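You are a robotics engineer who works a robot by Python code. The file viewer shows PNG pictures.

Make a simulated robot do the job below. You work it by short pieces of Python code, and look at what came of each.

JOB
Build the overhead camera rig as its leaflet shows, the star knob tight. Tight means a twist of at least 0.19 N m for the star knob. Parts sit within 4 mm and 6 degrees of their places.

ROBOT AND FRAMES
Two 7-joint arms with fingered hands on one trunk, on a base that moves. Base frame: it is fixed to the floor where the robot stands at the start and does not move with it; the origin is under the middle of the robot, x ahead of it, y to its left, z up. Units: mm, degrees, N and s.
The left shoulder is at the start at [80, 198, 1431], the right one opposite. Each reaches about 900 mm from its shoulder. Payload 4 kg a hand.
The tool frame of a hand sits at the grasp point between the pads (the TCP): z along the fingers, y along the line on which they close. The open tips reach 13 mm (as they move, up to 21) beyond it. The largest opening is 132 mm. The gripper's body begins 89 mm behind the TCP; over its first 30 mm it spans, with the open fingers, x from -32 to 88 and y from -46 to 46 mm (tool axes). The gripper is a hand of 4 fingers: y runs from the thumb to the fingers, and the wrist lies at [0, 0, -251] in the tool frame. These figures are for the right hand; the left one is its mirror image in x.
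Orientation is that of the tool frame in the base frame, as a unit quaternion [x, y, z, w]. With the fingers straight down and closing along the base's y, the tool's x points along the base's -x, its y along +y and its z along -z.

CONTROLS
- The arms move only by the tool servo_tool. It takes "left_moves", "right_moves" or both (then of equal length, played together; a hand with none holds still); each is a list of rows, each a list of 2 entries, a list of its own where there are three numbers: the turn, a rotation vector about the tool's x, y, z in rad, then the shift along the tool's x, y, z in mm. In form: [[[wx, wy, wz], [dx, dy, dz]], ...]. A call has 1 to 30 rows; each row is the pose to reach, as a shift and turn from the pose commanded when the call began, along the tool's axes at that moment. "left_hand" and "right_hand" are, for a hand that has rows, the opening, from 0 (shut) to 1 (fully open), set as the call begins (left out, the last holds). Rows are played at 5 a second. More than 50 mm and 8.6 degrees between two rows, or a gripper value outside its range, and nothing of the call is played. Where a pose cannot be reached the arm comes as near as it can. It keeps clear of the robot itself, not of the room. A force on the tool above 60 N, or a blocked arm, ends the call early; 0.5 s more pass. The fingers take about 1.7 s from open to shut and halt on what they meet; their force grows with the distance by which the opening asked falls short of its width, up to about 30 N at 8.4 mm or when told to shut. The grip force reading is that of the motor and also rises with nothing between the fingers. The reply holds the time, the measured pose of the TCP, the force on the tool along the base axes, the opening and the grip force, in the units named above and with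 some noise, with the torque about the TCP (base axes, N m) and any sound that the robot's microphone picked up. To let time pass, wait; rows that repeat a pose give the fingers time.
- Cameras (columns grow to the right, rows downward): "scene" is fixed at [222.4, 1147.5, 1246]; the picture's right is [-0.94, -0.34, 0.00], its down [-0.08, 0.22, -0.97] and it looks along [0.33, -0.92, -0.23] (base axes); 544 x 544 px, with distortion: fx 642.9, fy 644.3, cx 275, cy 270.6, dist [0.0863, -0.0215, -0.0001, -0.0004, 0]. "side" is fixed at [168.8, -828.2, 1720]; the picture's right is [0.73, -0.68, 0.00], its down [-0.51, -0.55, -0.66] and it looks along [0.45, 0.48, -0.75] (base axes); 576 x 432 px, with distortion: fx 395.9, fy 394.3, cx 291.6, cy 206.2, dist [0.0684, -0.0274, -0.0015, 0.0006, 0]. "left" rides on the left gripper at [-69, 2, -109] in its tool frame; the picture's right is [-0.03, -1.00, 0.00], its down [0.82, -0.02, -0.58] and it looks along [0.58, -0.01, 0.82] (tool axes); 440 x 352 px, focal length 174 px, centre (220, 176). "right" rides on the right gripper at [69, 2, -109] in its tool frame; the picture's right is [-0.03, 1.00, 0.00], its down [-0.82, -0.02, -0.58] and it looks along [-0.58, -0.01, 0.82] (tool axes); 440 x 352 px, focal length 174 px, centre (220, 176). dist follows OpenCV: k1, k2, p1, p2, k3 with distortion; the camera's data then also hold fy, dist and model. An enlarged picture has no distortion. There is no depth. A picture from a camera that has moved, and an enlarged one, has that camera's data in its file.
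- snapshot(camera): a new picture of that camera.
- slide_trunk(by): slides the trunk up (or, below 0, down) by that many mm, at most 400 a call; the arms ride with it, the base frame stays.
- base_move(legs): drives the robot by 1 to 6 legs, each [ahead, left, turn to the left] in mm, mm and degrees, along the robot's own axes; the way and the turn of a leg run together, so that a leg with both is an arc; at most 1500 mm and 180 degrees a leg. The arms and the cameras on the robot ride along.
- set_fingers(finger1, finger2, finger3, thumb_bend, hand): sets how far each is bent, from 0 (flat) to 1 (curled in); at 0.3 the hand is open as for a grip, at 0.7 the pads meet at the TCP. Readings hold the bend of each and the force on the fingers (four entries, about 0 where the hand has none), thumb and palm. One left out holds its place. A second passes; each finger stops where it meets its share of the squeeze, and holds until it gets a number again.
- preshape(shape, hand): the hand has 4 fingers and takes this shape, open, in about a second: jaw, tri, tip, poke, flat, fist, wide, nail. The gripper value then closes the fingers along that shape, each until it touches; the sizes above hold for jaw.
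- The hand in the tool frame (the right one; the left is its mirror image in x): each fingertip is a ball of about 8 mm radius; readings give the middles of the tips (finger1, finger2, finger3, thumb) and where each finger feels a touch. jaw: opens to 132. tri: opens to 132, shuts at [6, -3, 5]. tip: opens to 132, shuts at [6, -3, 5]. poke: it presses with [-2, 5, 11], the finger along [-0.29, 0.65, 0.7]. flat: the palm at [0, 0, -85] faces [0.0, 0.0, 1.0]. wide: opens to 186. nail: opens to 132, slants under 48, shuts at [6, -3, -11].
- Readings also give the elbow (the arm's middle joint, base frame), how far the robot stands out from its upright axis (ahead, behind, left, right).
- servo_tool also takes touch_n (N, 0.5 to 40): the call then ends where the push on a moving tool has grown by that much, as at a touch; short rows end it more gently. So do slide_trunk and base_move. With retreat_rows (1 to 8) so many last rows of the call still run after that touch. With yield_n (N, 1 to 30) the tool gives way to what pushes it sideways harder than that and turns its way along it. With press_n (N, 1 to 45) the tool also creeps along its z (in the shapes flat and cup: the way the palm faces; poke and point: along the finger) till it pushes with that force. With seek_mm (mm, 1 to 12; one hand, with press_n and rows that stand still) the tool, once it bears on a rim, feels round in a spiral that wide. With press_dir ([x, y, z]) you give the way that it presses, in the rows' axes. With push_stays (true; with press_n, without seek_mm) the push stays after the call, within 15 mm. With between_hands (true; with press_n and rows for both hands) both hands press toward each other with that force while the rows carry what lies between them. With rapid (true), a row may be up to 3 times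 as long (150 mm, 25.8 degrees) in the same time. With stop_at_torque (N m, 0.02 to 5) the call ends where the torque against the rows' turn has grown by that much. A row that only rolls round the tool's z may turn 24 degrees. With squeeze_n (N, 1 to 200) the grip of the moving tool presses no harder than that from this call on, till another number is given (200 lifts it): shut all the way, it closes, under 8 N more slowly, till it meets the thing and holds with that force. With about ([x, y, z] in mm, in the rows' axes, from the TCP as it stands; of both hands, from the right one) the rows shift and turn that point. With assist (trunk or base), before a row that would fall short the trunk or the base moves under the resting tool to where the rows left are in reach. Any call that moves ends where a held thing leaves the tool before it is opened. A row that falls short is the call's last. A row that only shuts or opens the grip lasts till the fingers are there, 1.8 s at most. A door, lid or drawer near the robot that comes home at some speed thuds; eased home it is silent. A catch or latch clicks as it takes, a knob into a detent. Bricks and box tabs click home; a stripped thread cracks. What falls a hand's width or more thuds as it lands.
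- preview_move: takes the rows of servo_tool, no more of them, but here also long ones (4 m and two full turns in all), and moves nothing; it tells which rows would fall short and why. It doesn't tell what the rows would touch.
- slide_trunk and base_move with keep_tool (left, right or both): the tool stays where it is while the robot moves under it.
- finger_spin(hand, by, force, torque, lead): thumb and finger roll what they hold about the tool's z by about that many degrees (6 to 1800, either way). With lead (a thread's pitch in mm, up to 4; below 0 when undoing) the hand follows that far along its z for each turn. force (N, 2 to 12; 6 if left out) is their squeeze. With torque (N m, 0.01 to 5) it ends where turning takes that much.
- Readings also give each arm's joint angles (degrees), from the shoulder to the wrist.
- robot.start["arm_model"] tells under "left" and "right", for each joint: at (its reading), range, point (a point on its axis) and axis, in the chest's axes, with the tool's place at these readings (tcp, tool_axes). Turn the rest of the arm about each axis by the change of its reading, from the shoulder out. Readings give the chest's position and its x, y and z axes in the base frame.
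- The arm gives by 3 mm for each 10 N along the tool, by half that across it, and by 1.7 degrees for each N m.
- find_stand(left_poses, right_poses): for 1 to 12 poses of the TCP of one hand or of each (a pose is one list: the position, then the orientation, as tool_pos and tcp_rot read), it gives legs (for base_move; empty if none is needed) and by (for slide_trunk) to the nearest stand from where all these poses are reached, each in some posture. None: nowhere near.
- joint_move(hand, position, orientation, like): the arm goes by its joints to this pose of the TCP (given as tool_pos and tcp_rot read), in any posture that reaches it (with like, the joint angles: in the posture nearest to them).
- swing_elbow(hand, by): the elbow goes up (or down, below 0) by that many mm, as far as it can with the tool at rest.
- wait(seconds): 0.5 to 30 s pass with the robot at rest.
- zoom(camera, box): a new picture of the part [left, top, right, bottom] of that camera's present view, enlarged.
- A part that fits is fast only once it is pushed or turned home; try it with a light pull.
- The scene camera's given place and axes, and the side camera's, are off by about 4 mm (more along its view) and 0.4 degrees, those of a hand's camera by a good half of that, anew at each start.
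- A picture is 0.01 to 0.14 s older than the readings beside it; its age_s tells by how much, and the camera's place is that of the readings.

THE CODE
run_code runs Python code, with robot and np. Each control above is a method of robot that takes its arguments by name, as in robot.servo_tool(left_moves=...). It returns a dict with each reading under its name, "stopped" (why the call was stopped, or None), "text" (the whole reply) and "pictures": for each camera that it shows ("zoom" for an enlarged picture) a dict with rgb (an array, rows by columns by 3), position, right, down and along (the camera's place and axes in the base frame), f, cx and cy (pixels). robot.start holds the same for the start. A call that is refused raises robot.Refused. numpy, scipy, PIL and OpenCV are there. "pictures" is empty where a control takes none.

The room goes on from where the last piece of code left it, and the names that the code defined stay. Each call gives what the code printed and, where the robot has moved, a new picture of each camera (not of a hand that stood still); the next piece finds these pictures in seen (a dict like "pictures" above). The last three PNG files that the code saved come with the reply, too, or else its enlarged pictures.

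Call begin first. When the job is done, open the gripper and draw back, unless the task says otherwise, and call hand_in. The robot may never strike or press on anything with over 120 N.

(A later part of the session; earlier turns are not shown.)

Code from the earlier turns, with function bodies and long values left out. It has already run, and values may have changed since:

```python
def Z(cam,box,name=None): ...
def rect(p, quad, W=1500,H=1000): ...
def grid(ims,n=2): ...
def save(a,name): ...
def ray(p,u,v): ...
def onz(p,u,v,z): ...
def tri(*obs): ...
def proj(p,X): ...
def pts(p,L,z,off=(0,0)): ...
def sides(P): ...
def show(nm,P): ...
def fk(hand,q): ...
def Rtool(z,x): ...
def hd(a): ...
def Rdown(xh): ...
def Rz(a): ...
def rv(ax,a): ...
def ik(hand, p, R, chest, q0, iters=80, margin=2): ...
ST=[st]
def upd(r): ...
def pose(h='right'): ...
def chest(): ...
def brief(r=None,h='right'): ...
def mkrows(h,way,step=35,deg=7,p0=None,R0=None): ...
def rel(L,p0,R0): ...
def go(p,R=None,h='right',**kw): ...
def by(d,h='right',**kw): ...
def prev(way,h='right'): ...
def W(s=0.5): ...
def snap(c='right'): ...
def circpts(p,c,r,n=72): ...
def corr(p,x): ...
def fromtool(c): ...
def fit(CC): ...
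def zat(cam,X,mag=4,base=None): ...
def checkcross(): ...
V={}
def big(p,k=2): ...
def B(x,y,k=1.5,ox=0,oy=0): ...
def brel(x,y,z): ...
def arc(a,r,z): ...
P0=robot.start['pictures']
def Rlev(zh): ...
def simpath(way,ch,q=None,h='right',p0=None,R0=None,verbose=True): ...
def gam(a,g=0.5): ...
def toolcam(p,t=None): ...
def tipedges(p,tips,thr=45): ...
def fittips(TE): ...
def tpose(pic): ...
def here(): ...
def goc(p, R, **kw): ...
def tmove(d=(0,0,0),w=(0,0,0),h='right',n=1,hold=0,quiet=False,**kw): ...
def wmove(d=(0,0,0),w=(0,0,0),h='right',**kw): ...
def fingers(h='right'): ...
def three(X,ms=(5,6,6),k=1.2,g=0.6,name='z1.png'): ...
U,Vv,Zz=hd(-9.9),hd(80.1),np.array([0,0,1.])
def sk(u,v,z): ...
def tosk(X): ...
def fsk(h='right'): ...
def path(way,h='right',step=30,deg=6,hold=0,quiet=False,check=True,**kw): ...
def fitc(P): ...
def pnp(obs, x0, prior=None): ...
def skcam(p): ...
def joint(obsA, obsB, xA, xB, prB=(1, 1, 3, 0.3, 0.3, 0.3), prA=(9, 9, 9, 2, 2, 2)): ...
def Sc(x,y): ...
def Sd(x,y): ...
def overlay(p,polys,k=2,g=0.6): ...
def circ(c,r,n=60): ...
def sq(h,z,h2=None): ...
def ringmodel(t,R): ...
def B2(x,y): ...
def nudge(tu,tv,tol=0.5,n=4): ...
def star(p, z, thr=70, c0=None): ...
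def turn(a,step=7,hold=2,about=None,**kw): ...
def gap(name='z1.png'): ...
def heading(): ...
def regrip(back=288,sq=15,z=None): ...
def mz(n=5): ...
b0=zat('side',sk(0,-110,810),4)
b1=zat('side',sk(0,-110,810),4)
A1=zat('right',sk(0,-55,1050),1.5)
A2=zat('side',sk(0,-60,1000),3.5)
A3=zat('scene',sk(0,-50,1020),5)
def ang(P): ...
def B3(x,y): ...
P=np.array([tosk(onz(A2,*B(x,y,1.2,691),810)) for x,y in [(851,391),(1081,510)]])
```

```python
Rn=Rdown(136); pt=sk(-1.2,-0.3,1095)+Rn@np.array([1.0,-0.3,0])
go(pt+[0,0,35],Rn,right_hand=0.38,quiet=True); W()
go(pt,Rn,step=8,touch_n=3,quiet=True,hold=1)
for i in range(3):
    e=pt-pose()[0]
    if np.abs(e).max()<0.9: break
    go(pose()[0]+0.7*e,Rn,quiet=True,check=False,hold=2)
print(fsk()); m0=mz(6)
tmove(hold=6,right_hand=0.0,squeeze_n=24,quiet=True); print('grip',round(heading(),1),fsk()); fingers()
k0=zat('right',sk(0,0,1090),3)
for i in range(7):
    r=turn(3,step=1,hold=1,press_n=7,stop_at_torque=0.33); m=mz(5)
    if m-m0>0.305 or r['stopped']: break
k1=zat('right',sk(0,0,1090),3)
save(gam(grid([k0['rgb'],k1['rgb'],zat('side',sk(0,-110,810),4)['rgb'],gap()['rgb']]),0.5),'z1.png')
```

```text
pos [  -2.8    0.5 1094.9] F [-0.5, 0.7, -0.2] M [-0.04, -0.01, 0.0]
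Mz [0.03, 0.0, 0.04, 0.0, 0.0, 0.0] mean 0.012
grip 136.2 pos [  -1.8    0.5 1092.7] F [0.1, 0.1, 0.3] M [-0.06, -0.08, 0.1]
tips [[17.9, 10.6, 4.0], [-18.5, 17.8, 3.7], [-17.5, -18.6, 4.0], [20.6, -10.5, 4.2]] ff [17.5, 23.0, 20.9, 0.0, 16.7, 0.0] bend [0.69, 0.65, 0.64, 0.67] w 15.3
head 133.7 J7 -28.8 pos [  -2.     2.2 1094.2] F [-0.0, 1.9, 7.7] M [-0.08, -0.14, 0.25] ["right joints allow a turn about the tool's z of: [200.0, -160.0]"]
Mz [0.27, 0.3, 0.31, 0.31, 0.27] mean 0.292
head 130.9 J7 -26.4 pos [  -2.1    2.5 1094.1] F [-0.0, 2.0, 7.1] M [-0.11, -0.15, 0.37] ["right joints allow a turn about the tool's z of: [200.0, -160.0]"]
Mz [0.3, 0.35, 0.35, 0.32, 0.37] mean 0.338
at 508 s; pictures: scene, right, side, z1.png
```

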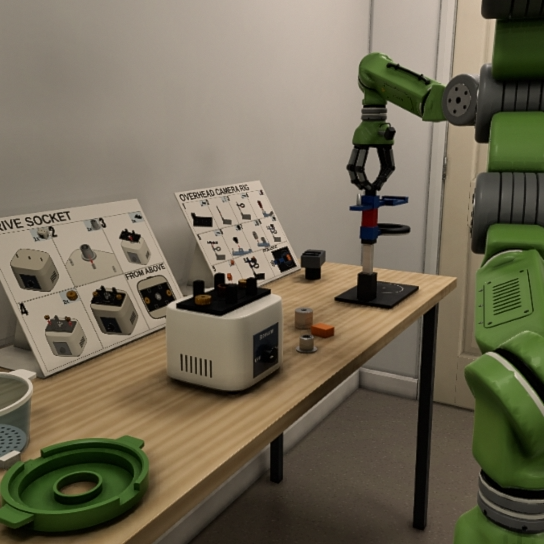

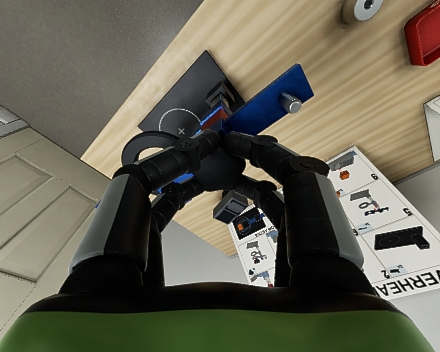

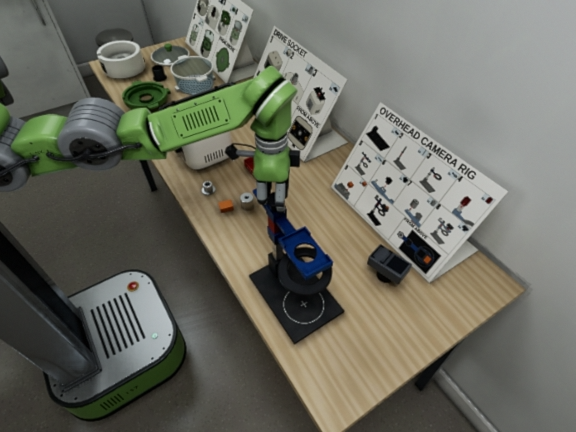

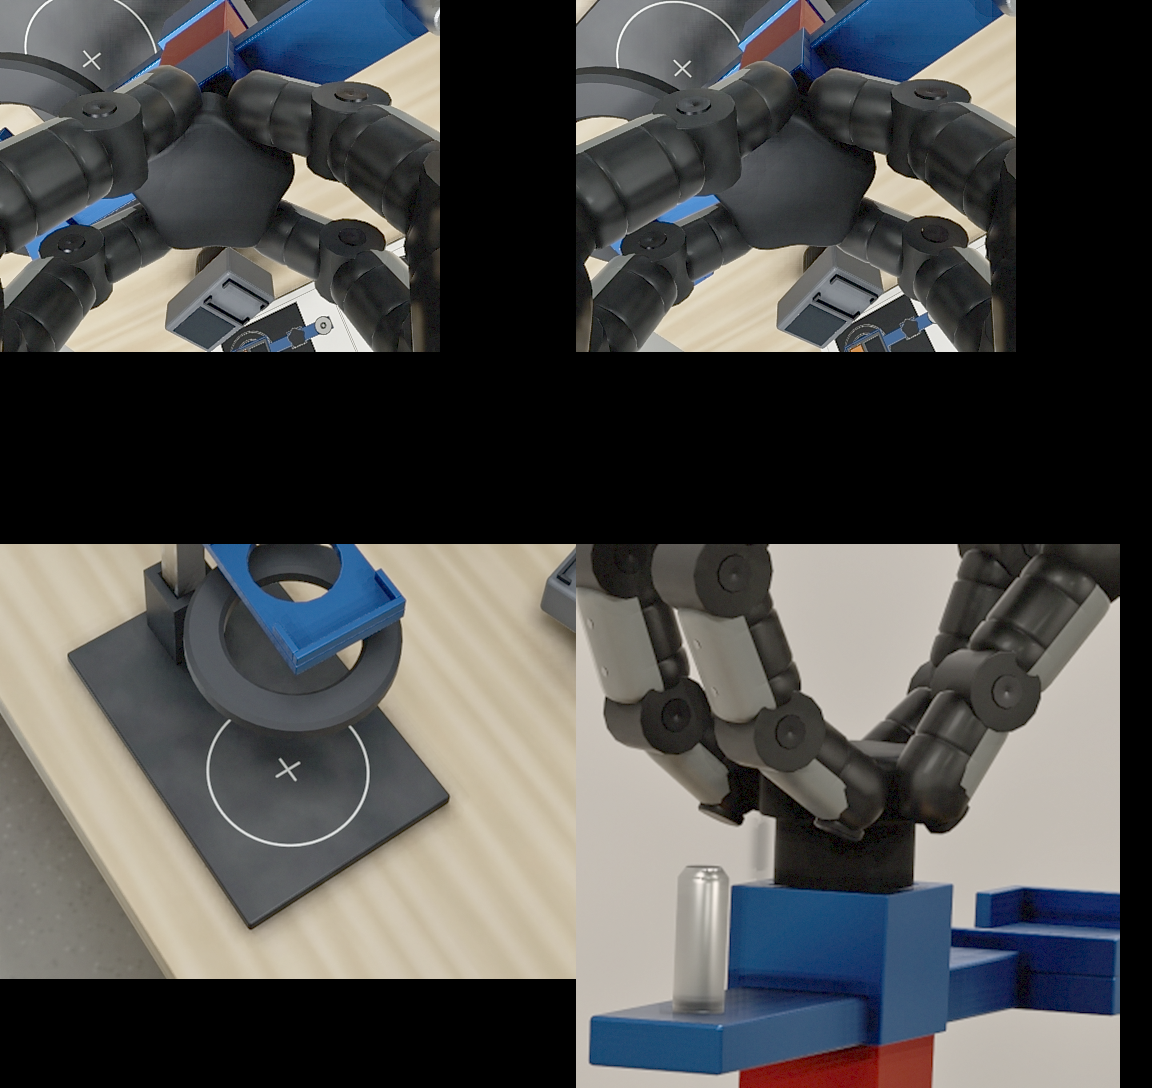

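```python
turn(-2.5,step=1.25,hold=1); wmove([0,0,2],hold=1,quiet=True); print(fsk())
tmove(hold=3,right_hand=0.42,quiet=True); print('open',fsk())
wmove([0,0,40],n=5,touch_n=3,quiet=True)
path([(sk(20,180,1125),Rdown(110)),(sk(30,250,1050),Rdown(80)),(sk(30,250,930),Rdown(80))],right_hand=0.55); W()
cw=np.array([622.6,-152,838.]); bat=np.array([568.7,-116,818.])
V['w1']=zat('right',(cw+bat)/2,3); V['w2']=zat('scene',(cw+bat)/2-[0,0,10],9); V['w3']=zat('side',(cw+bat)/2,8)
save(gam(grid([big(V['w1'],1.5),big(V['w2'],1.2),big(V['w3'],1.2)]),0.7),'z1.png')
```

```text
head 132.7 J7 -28.3 pos [  -1.9    2.  1094.1] F [0.6, 1.1, 8.3] M [-0.12, -0.12, 0.07] ["right joints allow a turn about the tool's z of: [200.0, -160.0]"]
pos [  -1.7    1.7 1094.2] F [-0.1, 2.1, 5.8] M [-0.08, -0.14, 0.14]
open pos [  -0.7    0.6 1092.8] F [-0.1, 0.5, -0.5] M [-0.0, -0.03, 0.01]
t 517.1 right p [ 604.8 -151.   929.8] x [0.17, 0.985, -0.0] z [-0.006, 0.0, -1.0] F [0.0, -0.5, -0.9] M [0.01, 0.0, 0.01] w 71.5 g 0.0 stop: None
   >> right joints allow a turn about the tool's z of: [140.0, -220.0]
at 518 s; pictures: scene, right, side, z1.png
```

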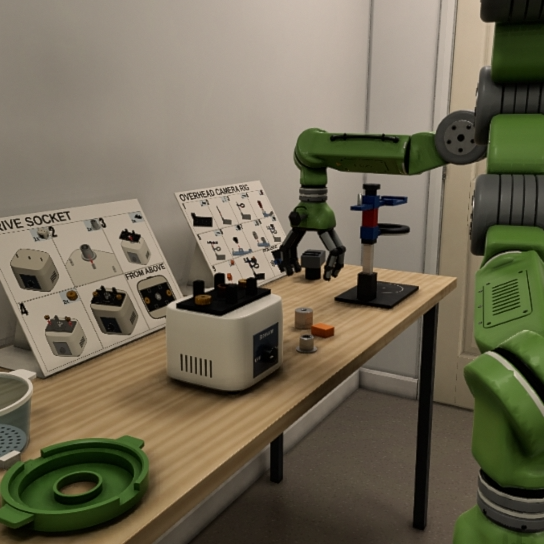

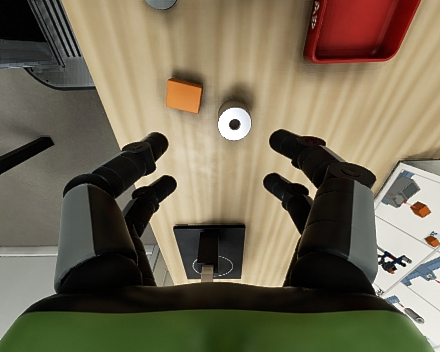

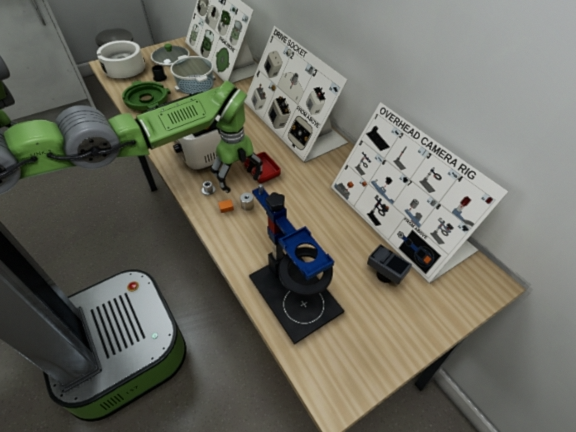

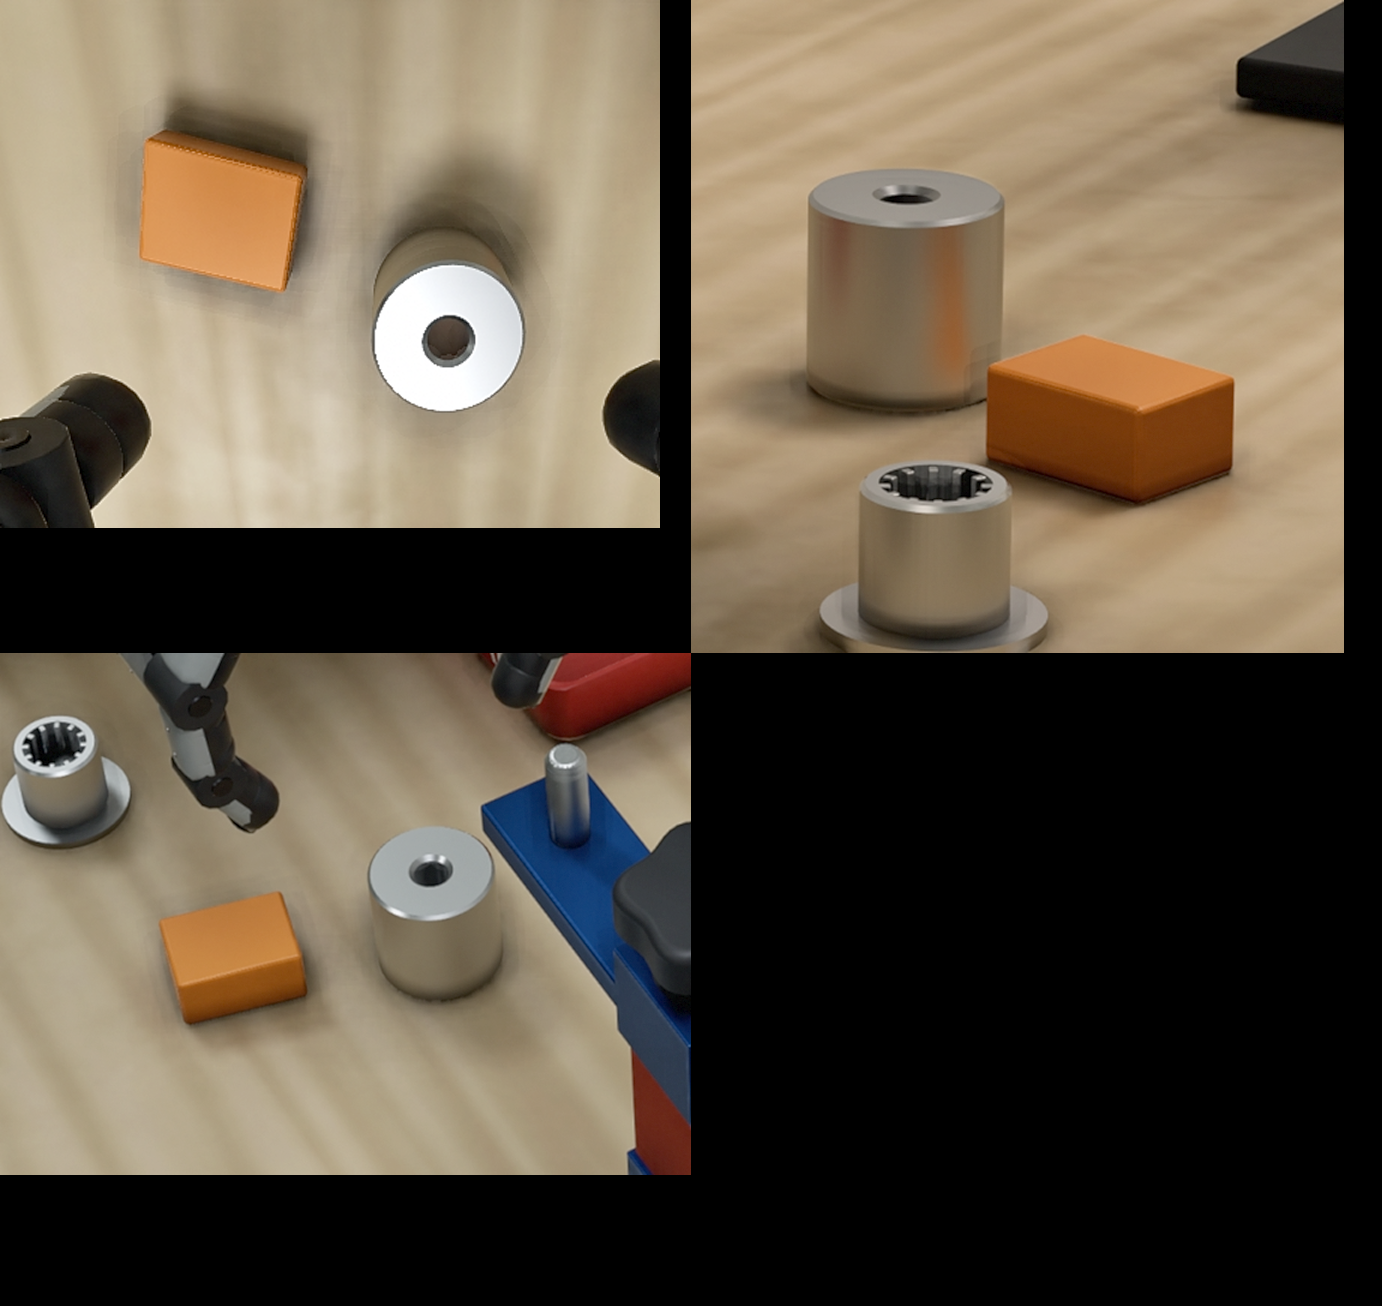

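```python
cw,e=tri((V['w1'],*B(448.5,340)),(V['w2'],*Sc(906,195)),(V['w3'],*Sd(431,871))); print(cw,e)
print(fitc(pts(V['w1'],[B(*x) for x in [(373,338),(525,335),(446,412),(395,392),(500,390)]],cw[2]-0.7)))
Pq=[tri((V['w1'],*B(144,141)),(V['w2'],*Sc(1139,412)),(V['w3'],*Sd(160,921))),
tri((V['w1'],*B(302,179)),(V['w2'],*Sc(987,369)),(V['w3'],*Sd(283,892))),
tri((V['w1'],*B(286,293)),(V['w2'],*Sc(1084,335)),(V['w3'],*Sd(303,954))),
tri((V['w1'],*B(139,260)),(V['w2'],*Sc(1235,378)),(V['w3'],*Sd(179,986)))]
print(Pq); Pbat=np.array([p[0] for p in Pq]); show('bat',Pbat)
go([cw[0],cw[1],872],Rdown(80),step=15,right_hand=0.42); W(); brief()
V['w1']=zat('right',cw,3); save(gam(big(V['w1'],2),0.9),'z1.png')
```

```text
[ 623.3 -153.6  840.2] [0.7 1.  0.8]
(array([ 623.2, -154.9,   19.6]), 0.02)
[(array([557.4, -96.1, 819.4]), array([1.2, 1.5, 1.2])), (array([ 593.5, -112.4,  819.1]), array([0.9, 1. , 0.8])), (array([ 581.6, -138.7,  819.7]), array([1. , 0.7, 0.9])), (array([ 545.5, -122.5,  819.5]), array([1.1, 1.2, 1.2]))]
bat c [ 569.5 -117.4  819.4] sides [39.6 28.8 39.6 28.9] ang [ -24.4 -114.4  155.8   65.6]
t 518.9 right p [ 622.7 -153.9  872.1] x [0.17, 0.985, -0.0] z [-0.006, 0.0, -1.0] F [0.2, -0.2, 0.0] M [0.01, 0.0, -0.01] w 55.5 g 0.1 stop: None
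   >> right joints allow a turn about the tool's z of: [140.0, -210.0]
t 519.4 right p [ 621.8 -154.4  871.4] x [0.17, 0.985, -0.003] z [-0.006, -0.002, -1.0] F [0.35, -0.1, 0.06] M [0.01, 0.0, 0.04] w 55.8 g 0.0 stop: None
at 519 s; pictures: scene, right, side, z1.png
```

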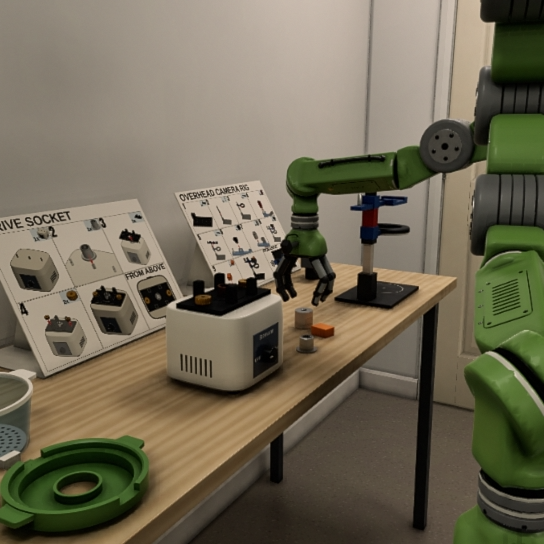

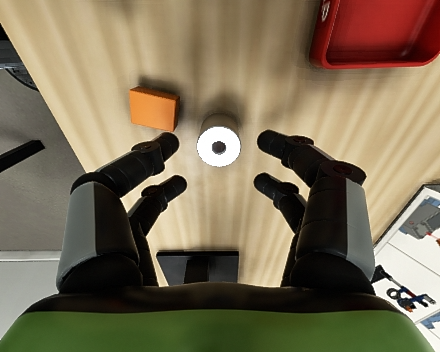

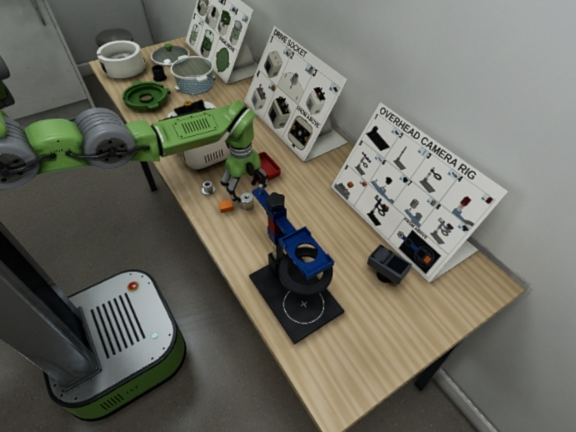

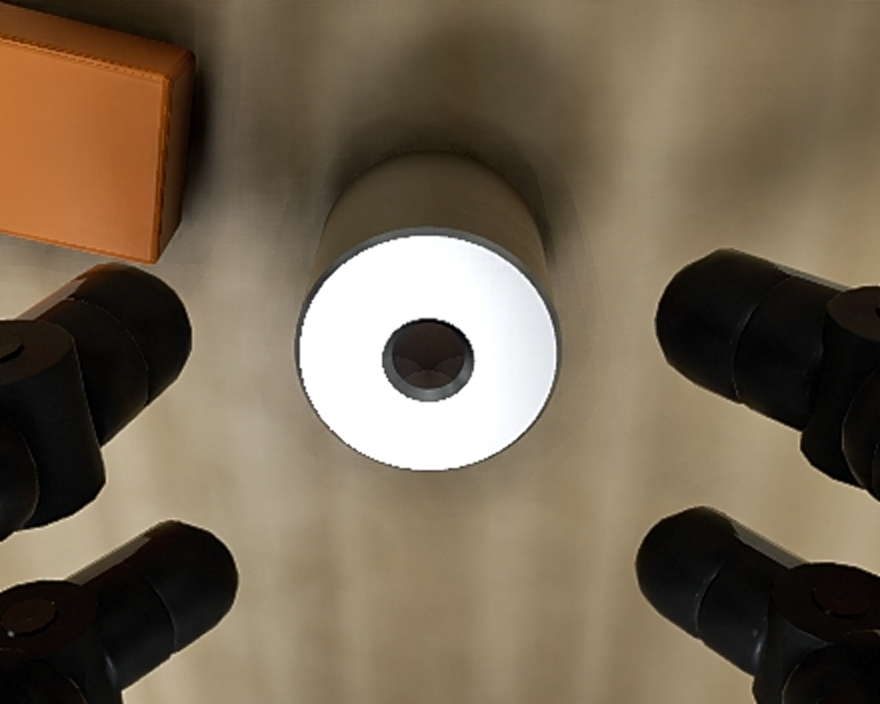

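```python
c=onz(toolcam(V['w1']),*B(428.5,360,2),31.4); print(c)
r=tmove([c[0],c[1],35.5],n=8,touch_n=3,quiet=True,right_hand=0.36); W(); print(fsk())
if not r['stopped']:
    tmove(hold=6,right_hand=0.0,squeeze_n=22,quiet=True); fingers(); print(fsk())
    wmove([0,0,25],n=6,quiet=True); W(); print(fsk()); fingers()
    V['w1']=zat('right',cw+[0,0,25],3); V['w2']=zat('scene',cw+[0,0,15],8)
    save(gam(grid([big(V['w1'],1.5),big(V['w2'],1.2)]),0.7),'z1.png')
```

```text
[ 1.2 -0.2 31.4]
pos [ 46.  252.9 834.8] F [-0.1, 0.2, 0.2] M [0.0, -0.02, 0.01]
tips [[17.3, 17.0, 5.5], [-18.1, 14.9, 4.4], [-18.2, -14.4, 5.4], [19.4, -17.0, 5.0]] ff [16.9, 14.3, 13.4, 0.1, 15.0, 0.0] bend [0.65, 0.66, 0.66, 0.64] w 19.0
pos [ 46.2 253.4 834.4] F [-0.2, 0.1, 0.0] M [0.01, 0.0, -0.01]
pos [ 46.2 253.3 860.1] F [0.5, 0.3, -3.8] M [-0.02, 0.02, 0.01]
tips [[17.3, 17.0, 5.5], [-18.1, 14.9, 4.4], [-17.8, -13.6, 4.1], [20.6, -16.6, 4.6]] ff [24.1, 22.5, 19.1, 0.0, 23.6, 0.0] bend [0.65, 0.66, 0.67, 0.64] w 18.4
at 528 s; pictures: scene, right, side, z1.png
```

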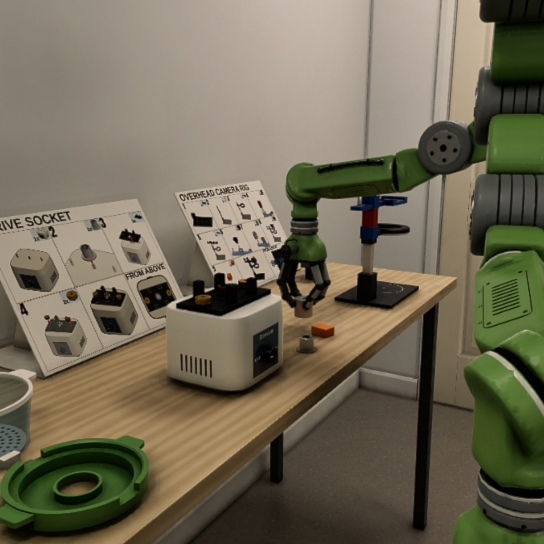

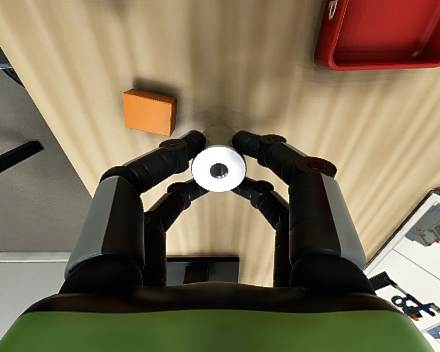

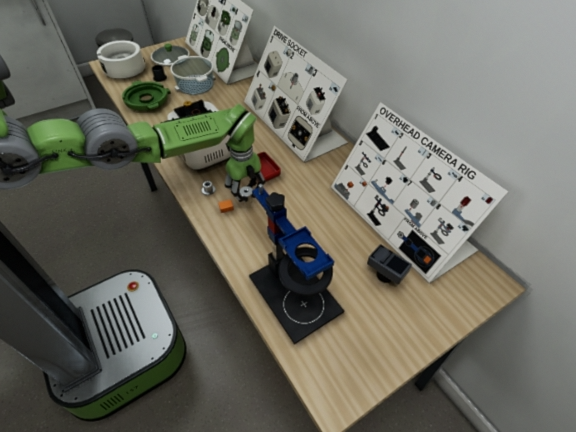

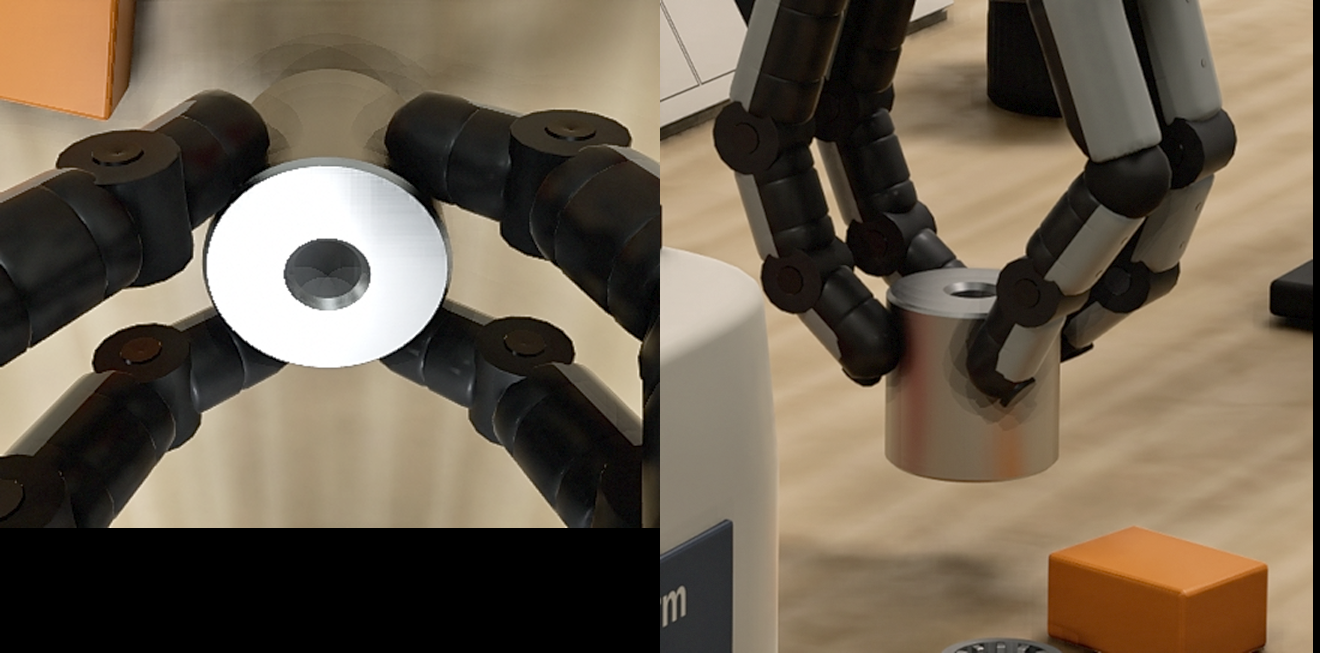

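```python
path([(sk(40,230,1000),Rdown(80)),(sk(30,180,1124),Rdown(80)),(sk(0,67,1124),Rdown(80))],step=20); W(); print(fsk()); fingers()
T=three(sk(0,67,1088),(3,10,8),g=0.7)
```

```text
t 533.8 right p [ 545.4 -331.3 1122.7] x [0.17, 0.985, 0.005] z [0.005, 0.004, -1.0] F [0.2, 0.1, -3.9] M [0.01, 0.0, 0.0] w 18.3 g 22.1 stop: None
   >> right joints allow a turn about the tool's z of: [130.0, -220.0]
pos [   0.3   65.4 1122.8] F [-0.0, 0.1, -3.3] M [-0.03, -0.02, 0.01]
tips [[17.3, 17.0, 5.5], [-18.1, 14.9, 4.4], [-17.8, -13.6, 4.1], [18.9, -16.2, 5.3]] ff [27.2, 24.8, 20.9, 0.0, 24.7, 0.0] bend [0.65, 0.67, 0.67, 0.64] w 18.3
at 534 s; pictures: scene, right, side, z1.png
```

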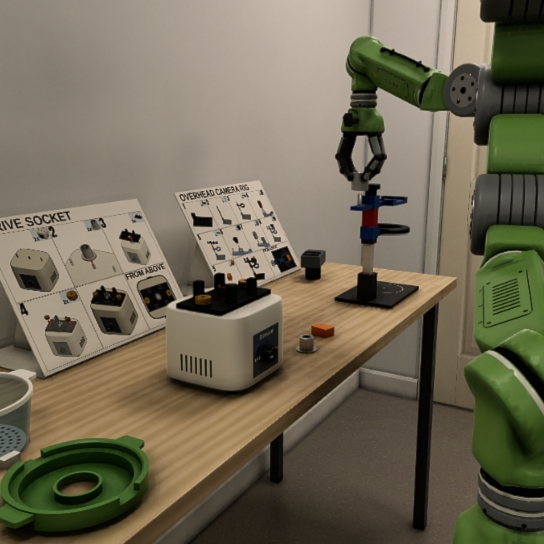

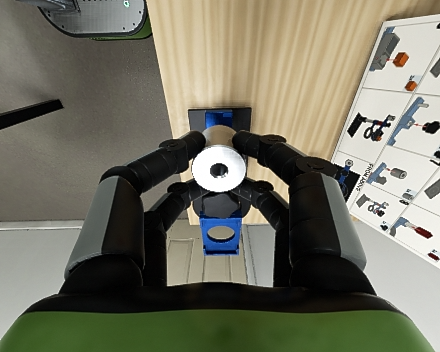

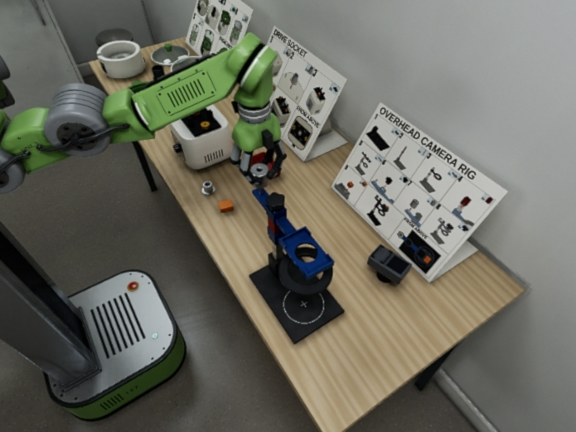

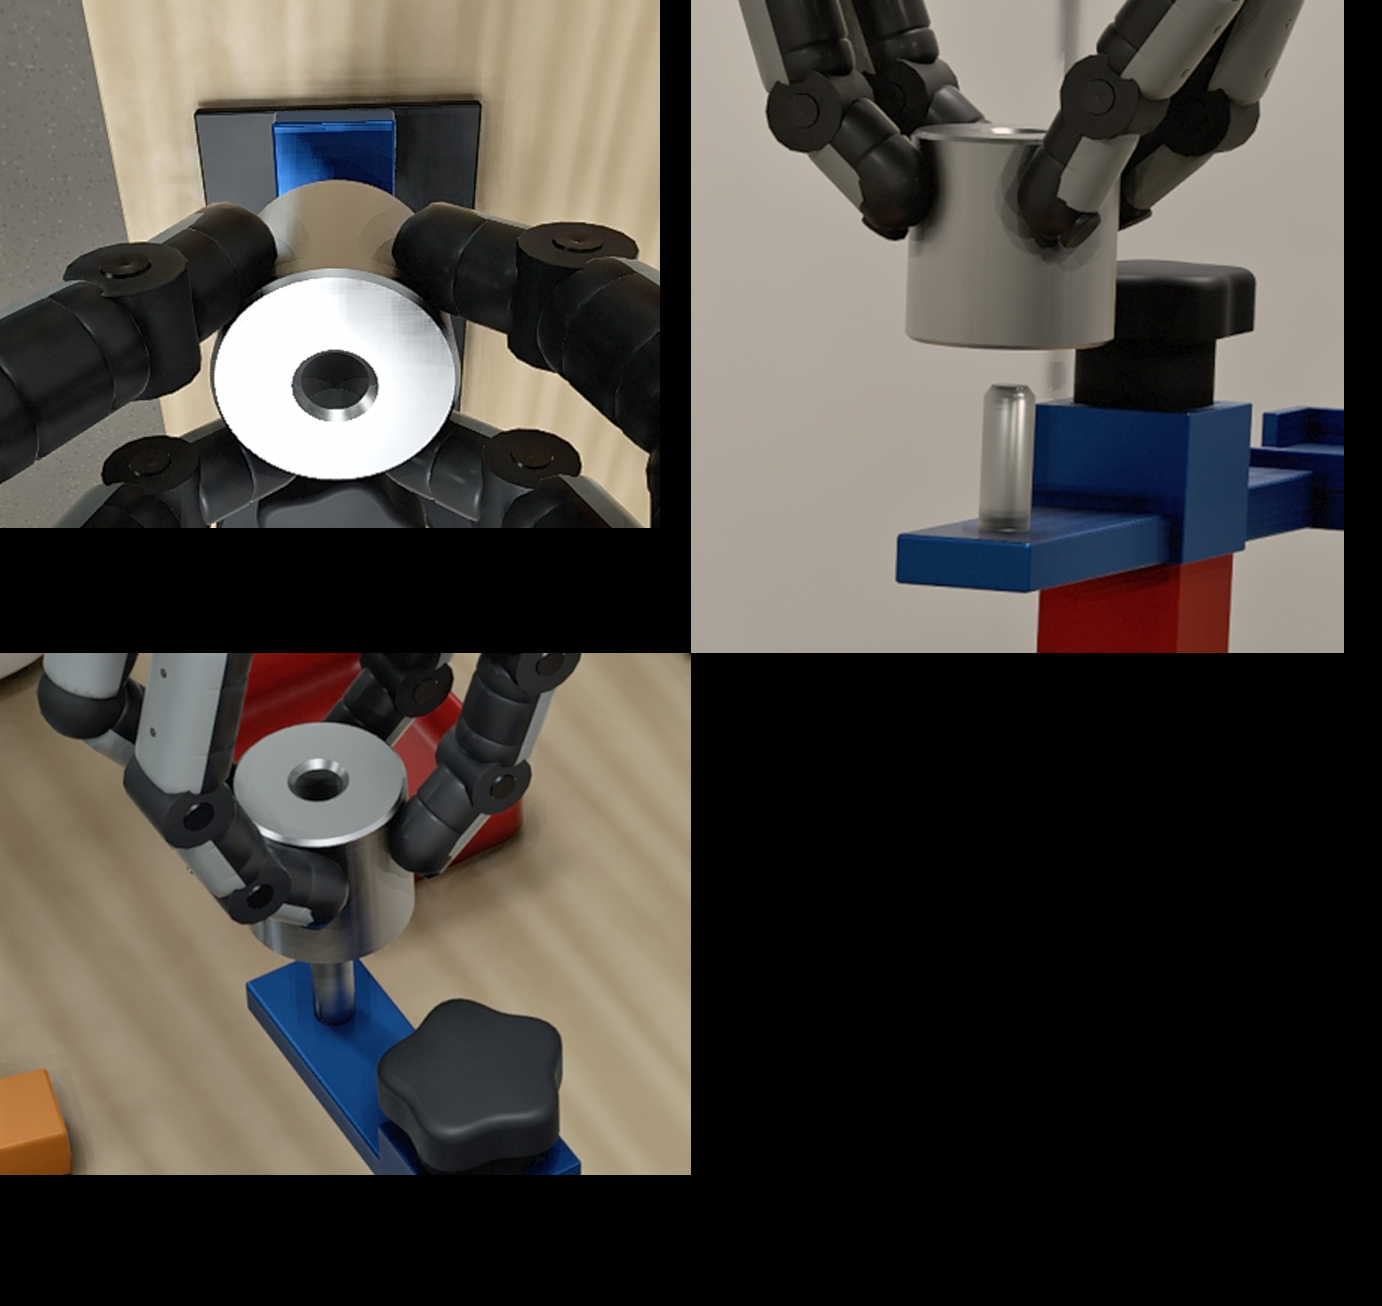

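```python
top,e=tri((T[1],*Sc(1015,131)),(T[2],*Sd(318.5,780))); print(tosk(top),e)
pb,e=tri((T[1],*Sc(1004,528)),(T[2],*Sd(335,1011))); print(tosk(pb),e)
bot,e=tri((T[1],*Sc(1009.5,339)),(T[2],*Sd(331.5,906))); print(tosk(bot),e)
q=toolcam(T[0]); print('cw in tool',onz(q,*B(335,385),-5.5),'bar end in tool',pts(q,[B(274,124),B(396,121)],1122.8-1048))
```

```text
[   0.7   67.7 1128.6] [0.6 0.6]
[   0.4   67.7 1051.8] [0.4 0.4]
[   1.    66.6 1088.5] [0.6 0.6]
cw in tool [ 1.3  0.1 -5.5] bar end in tool [[ 20.4 -13.6  74.8]
 [ 20.2  14.2  74.8]]
at 534 s; pictures: none, as the robot has not moved
```

```python
wmove(-0.4*U+1.0*Vv+[0,0,-5],n=3,hold=1,quiet=True); print(fsk())
for d in (8,8,10,7,5):
    r=wmove([0,0,-d],n=6,touch_n=3,quiet=True); W(); print(fsk())
    if r['stopped'] or ST[0]['right_mean force'][2]>0.5: break
T=three(sk(0,60,1065),(3,8,7),g=0.7)
```

```text
pos [  -0.2   66.2 1117.3] F [-0.3, -1.1, -2.8] M [-0.04, 0.0, 0.01]
pos [  -0.8   67.1 1110.2] F [-0.1, -0.7, -3.2] M [-0.04, 0.03, 0.01]
pos [  -0.3   66.  1102.7] F [-0.4, -0.9, -3.3] M [-0.01, -0.0, -0.02]
pos [   0.4   66.5 1092.4] F [0.0, -0.7, -3.7] M [-0.03, -0.02, 0.02]
pos [   0.4   67.7 1085.3] F [0.2, -1.0, -3.6] M [-0.01, 0.01, -0.03]
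t 545.9 right p [ 545.  -330.3 1084. ] x [0.17, 0.985, 0.005] z [0.005, 0.004, -1.0] F [-0.9, -0.1, -2.9] M [0.01, 0.02, -0.02] w 18.6 g 22.2 stop: stopped in row 5 (right hand): the force on the tool changed by as much as was asked; the commanded pose now lies on the row's line, as far along as the tool got
   >> right joints allow a turn about the tool's z of: [140.0, -220.0]
   >> stopped in row 5 (right hand): the force on the tool changed by as much as was asked; the commanded pose now lies on the row's line, as far along as the tool got
pos [  -0.5   66.4 1084. ] F [0.2, 0.3, -1.6] M [0.02, -0.03, -0.02]
at 546 s; pictures: scene, right, side, z1.png
```

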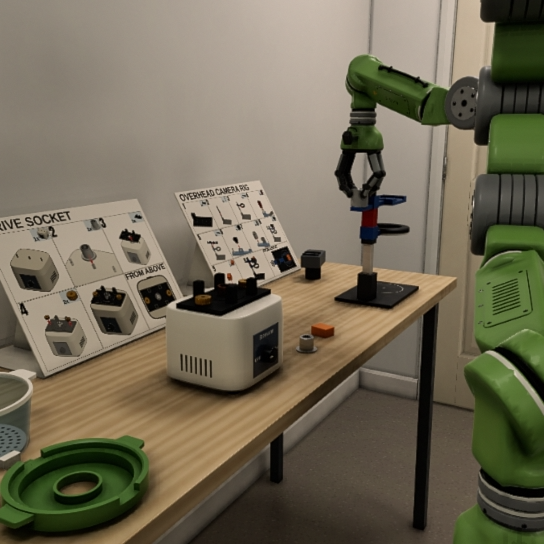

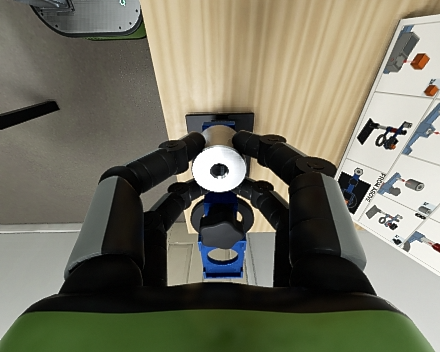

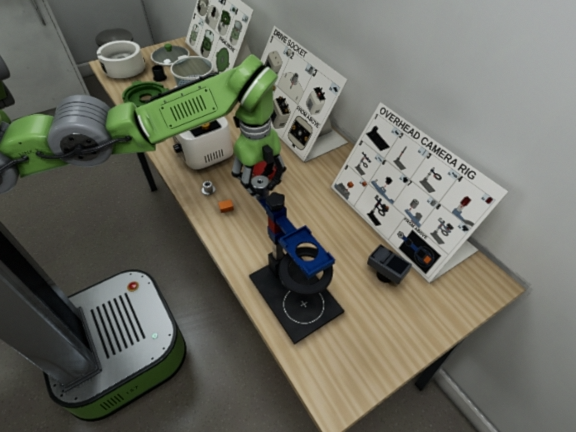

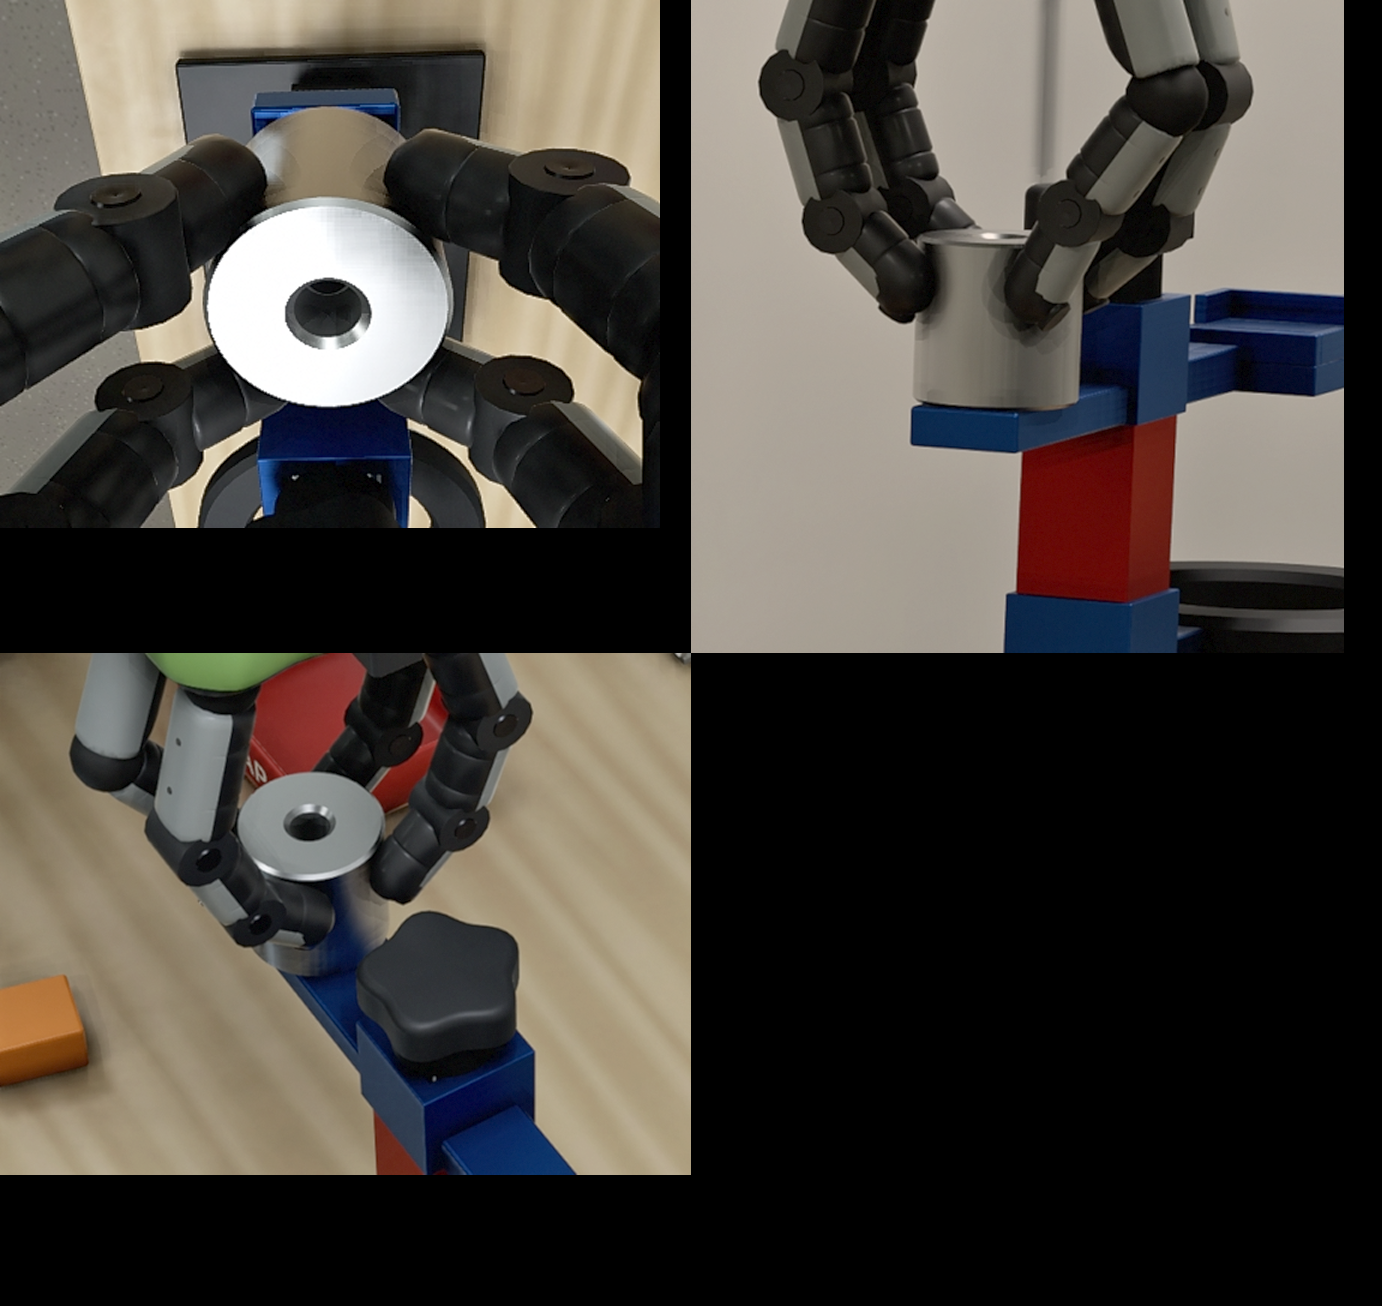

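```python
wmove([0,0,-0.8],hold=1,quiet=True); print(fsk())
tmove(hold=3,right_hand=0.42,quiet=True); print('open',fsk())
wmove([0,0,45],n=6,touch_n=3,quiet=True)
path([(sk(70,30,1160),Rdown(120))],right_hand=0.7)
r=upd(robot.base_move(legs=[[0,-300,0]],keep_tool='right')); brief(); print(chest(),ST[0]['right_joint angles'])
```

```text
pos [  -0.7   66.7 1083.9] F [0.7, -0.3, -1.9] M [0.02, 0.02, 0.0]
open pos [  -0.4   67.4 1083. ] F [0.1, -0.1, 0.0] M [-0.01, -0.0, -0.04]
t 553.4 right p [ 609.1 -377.8 1160. ] x [-0.498, 0.867, 0.008] z [-0.006, 0.006, -1.0] F [0.1, 0.1, 0.3] M [0.02, 0.0, -0.01] w 88.4 g 0.1 stop: None
   >> right joints allow a turn about the tool's z of: [180.0, -180.0]
t 560.4 right p [ 608.2 -376.6 1159.9] x [-0.495, 0.869, 0.002] z [-0.002, 0.001, -1.0] F [0.0, 0.9, 0.7] M [0.01, 0.01, -0.01] w 88.4 g 0.1 stop: None
(53.2, -167.7, 1407.8, np.float64(-9.973793977567334)) [-9.8, 23.0, 85.8, 1.2, 56.0, -142.5, 26.0]
at 560 s; pictures: scene, right, left, side
```

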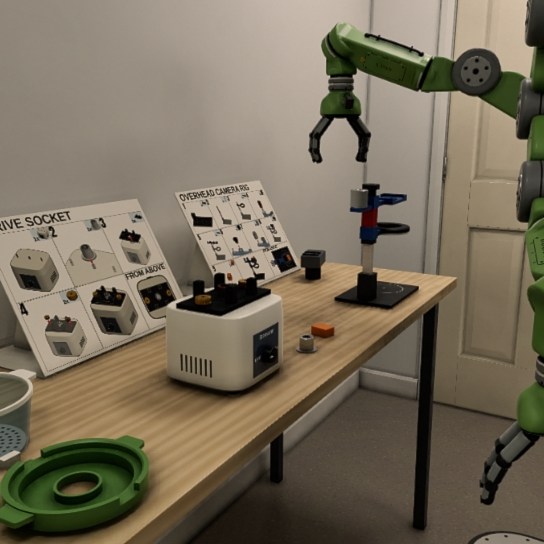

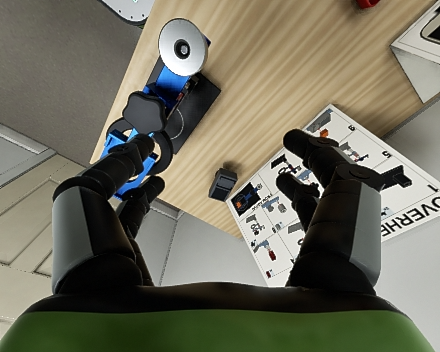

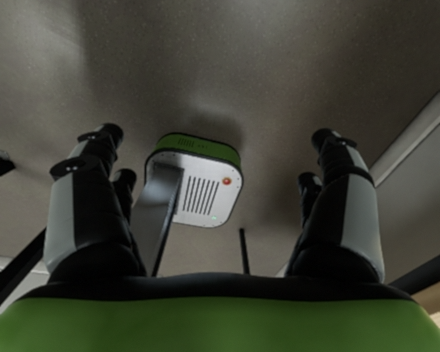

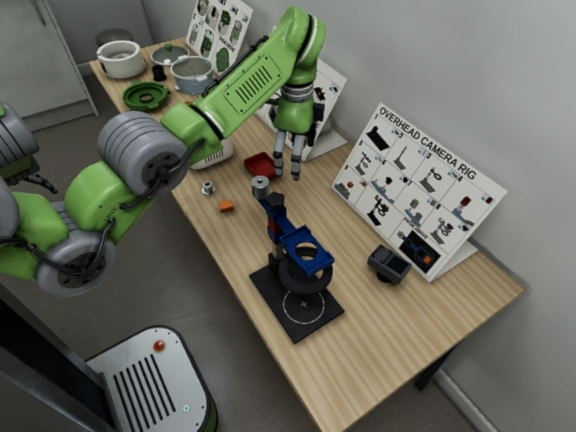

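```python
print('leg',onz(P0['scene'],419,528,0),'base corners at start',onz(P0['side'],128,306,300),onz(P0['side'],181,372,300))
r=upd(robot.base_move(legs=[[150,-175,0]])); brief(); print(chest())
path([([725,-595,1080],Rdown(60)),([745,-600,985],Rdown(0))]); W(); print(ST[0]['right_joint angles'],ST[0]['right_elbow'])
camc=np.array([733,-597,865.])
V['m1']=zat('right',camc,3); V['m2']=zat('scene',camc-[0,0,20],10); V['m3']=zat('side',camc,6)
save(gam(grid([big(V['m1'],1.5),big(V['m2'],1.2),big(V['m3'],1.2)]),0.6),'z1.png')
```

```text
leg [ 412.  -696.3    0. ] base corners at start [205.5 134.8 300. ] [ 217.7 -217.8  300. ]
t 562.8 right p [ 725.5 -577.9 1158.4] x [-0.494, 0.87, 0.004] z [-0.002, 0.004, -1.0] F [0.3, -0.3, 0.0] M [0.01, -0.04, 0.0] w 88.4 g 0.0 stop: None
(170.3, -368.4, 1408.3, np.float64(-10.07270051611292))
t 568.0 right p [ 744.7 -599.3  985.9] x [1.0, 0.0, -0.004] z [-0.004, -0.0, -1.0] F [-0.4, 0.4, -0.1] M [0.02, 0.03, 0.0] w 88.4 g 0.1 stop: None
   >> right joints allow a turn about the tool's z of: [50.0, -310.0]
[-7.4, 20.1, 67.7, 1.2, 34.6, -108.2, 121.9] [438.3, -585.6, 1280.5]
at 569 s; pictures: scene, right, left, side, z1.png
```

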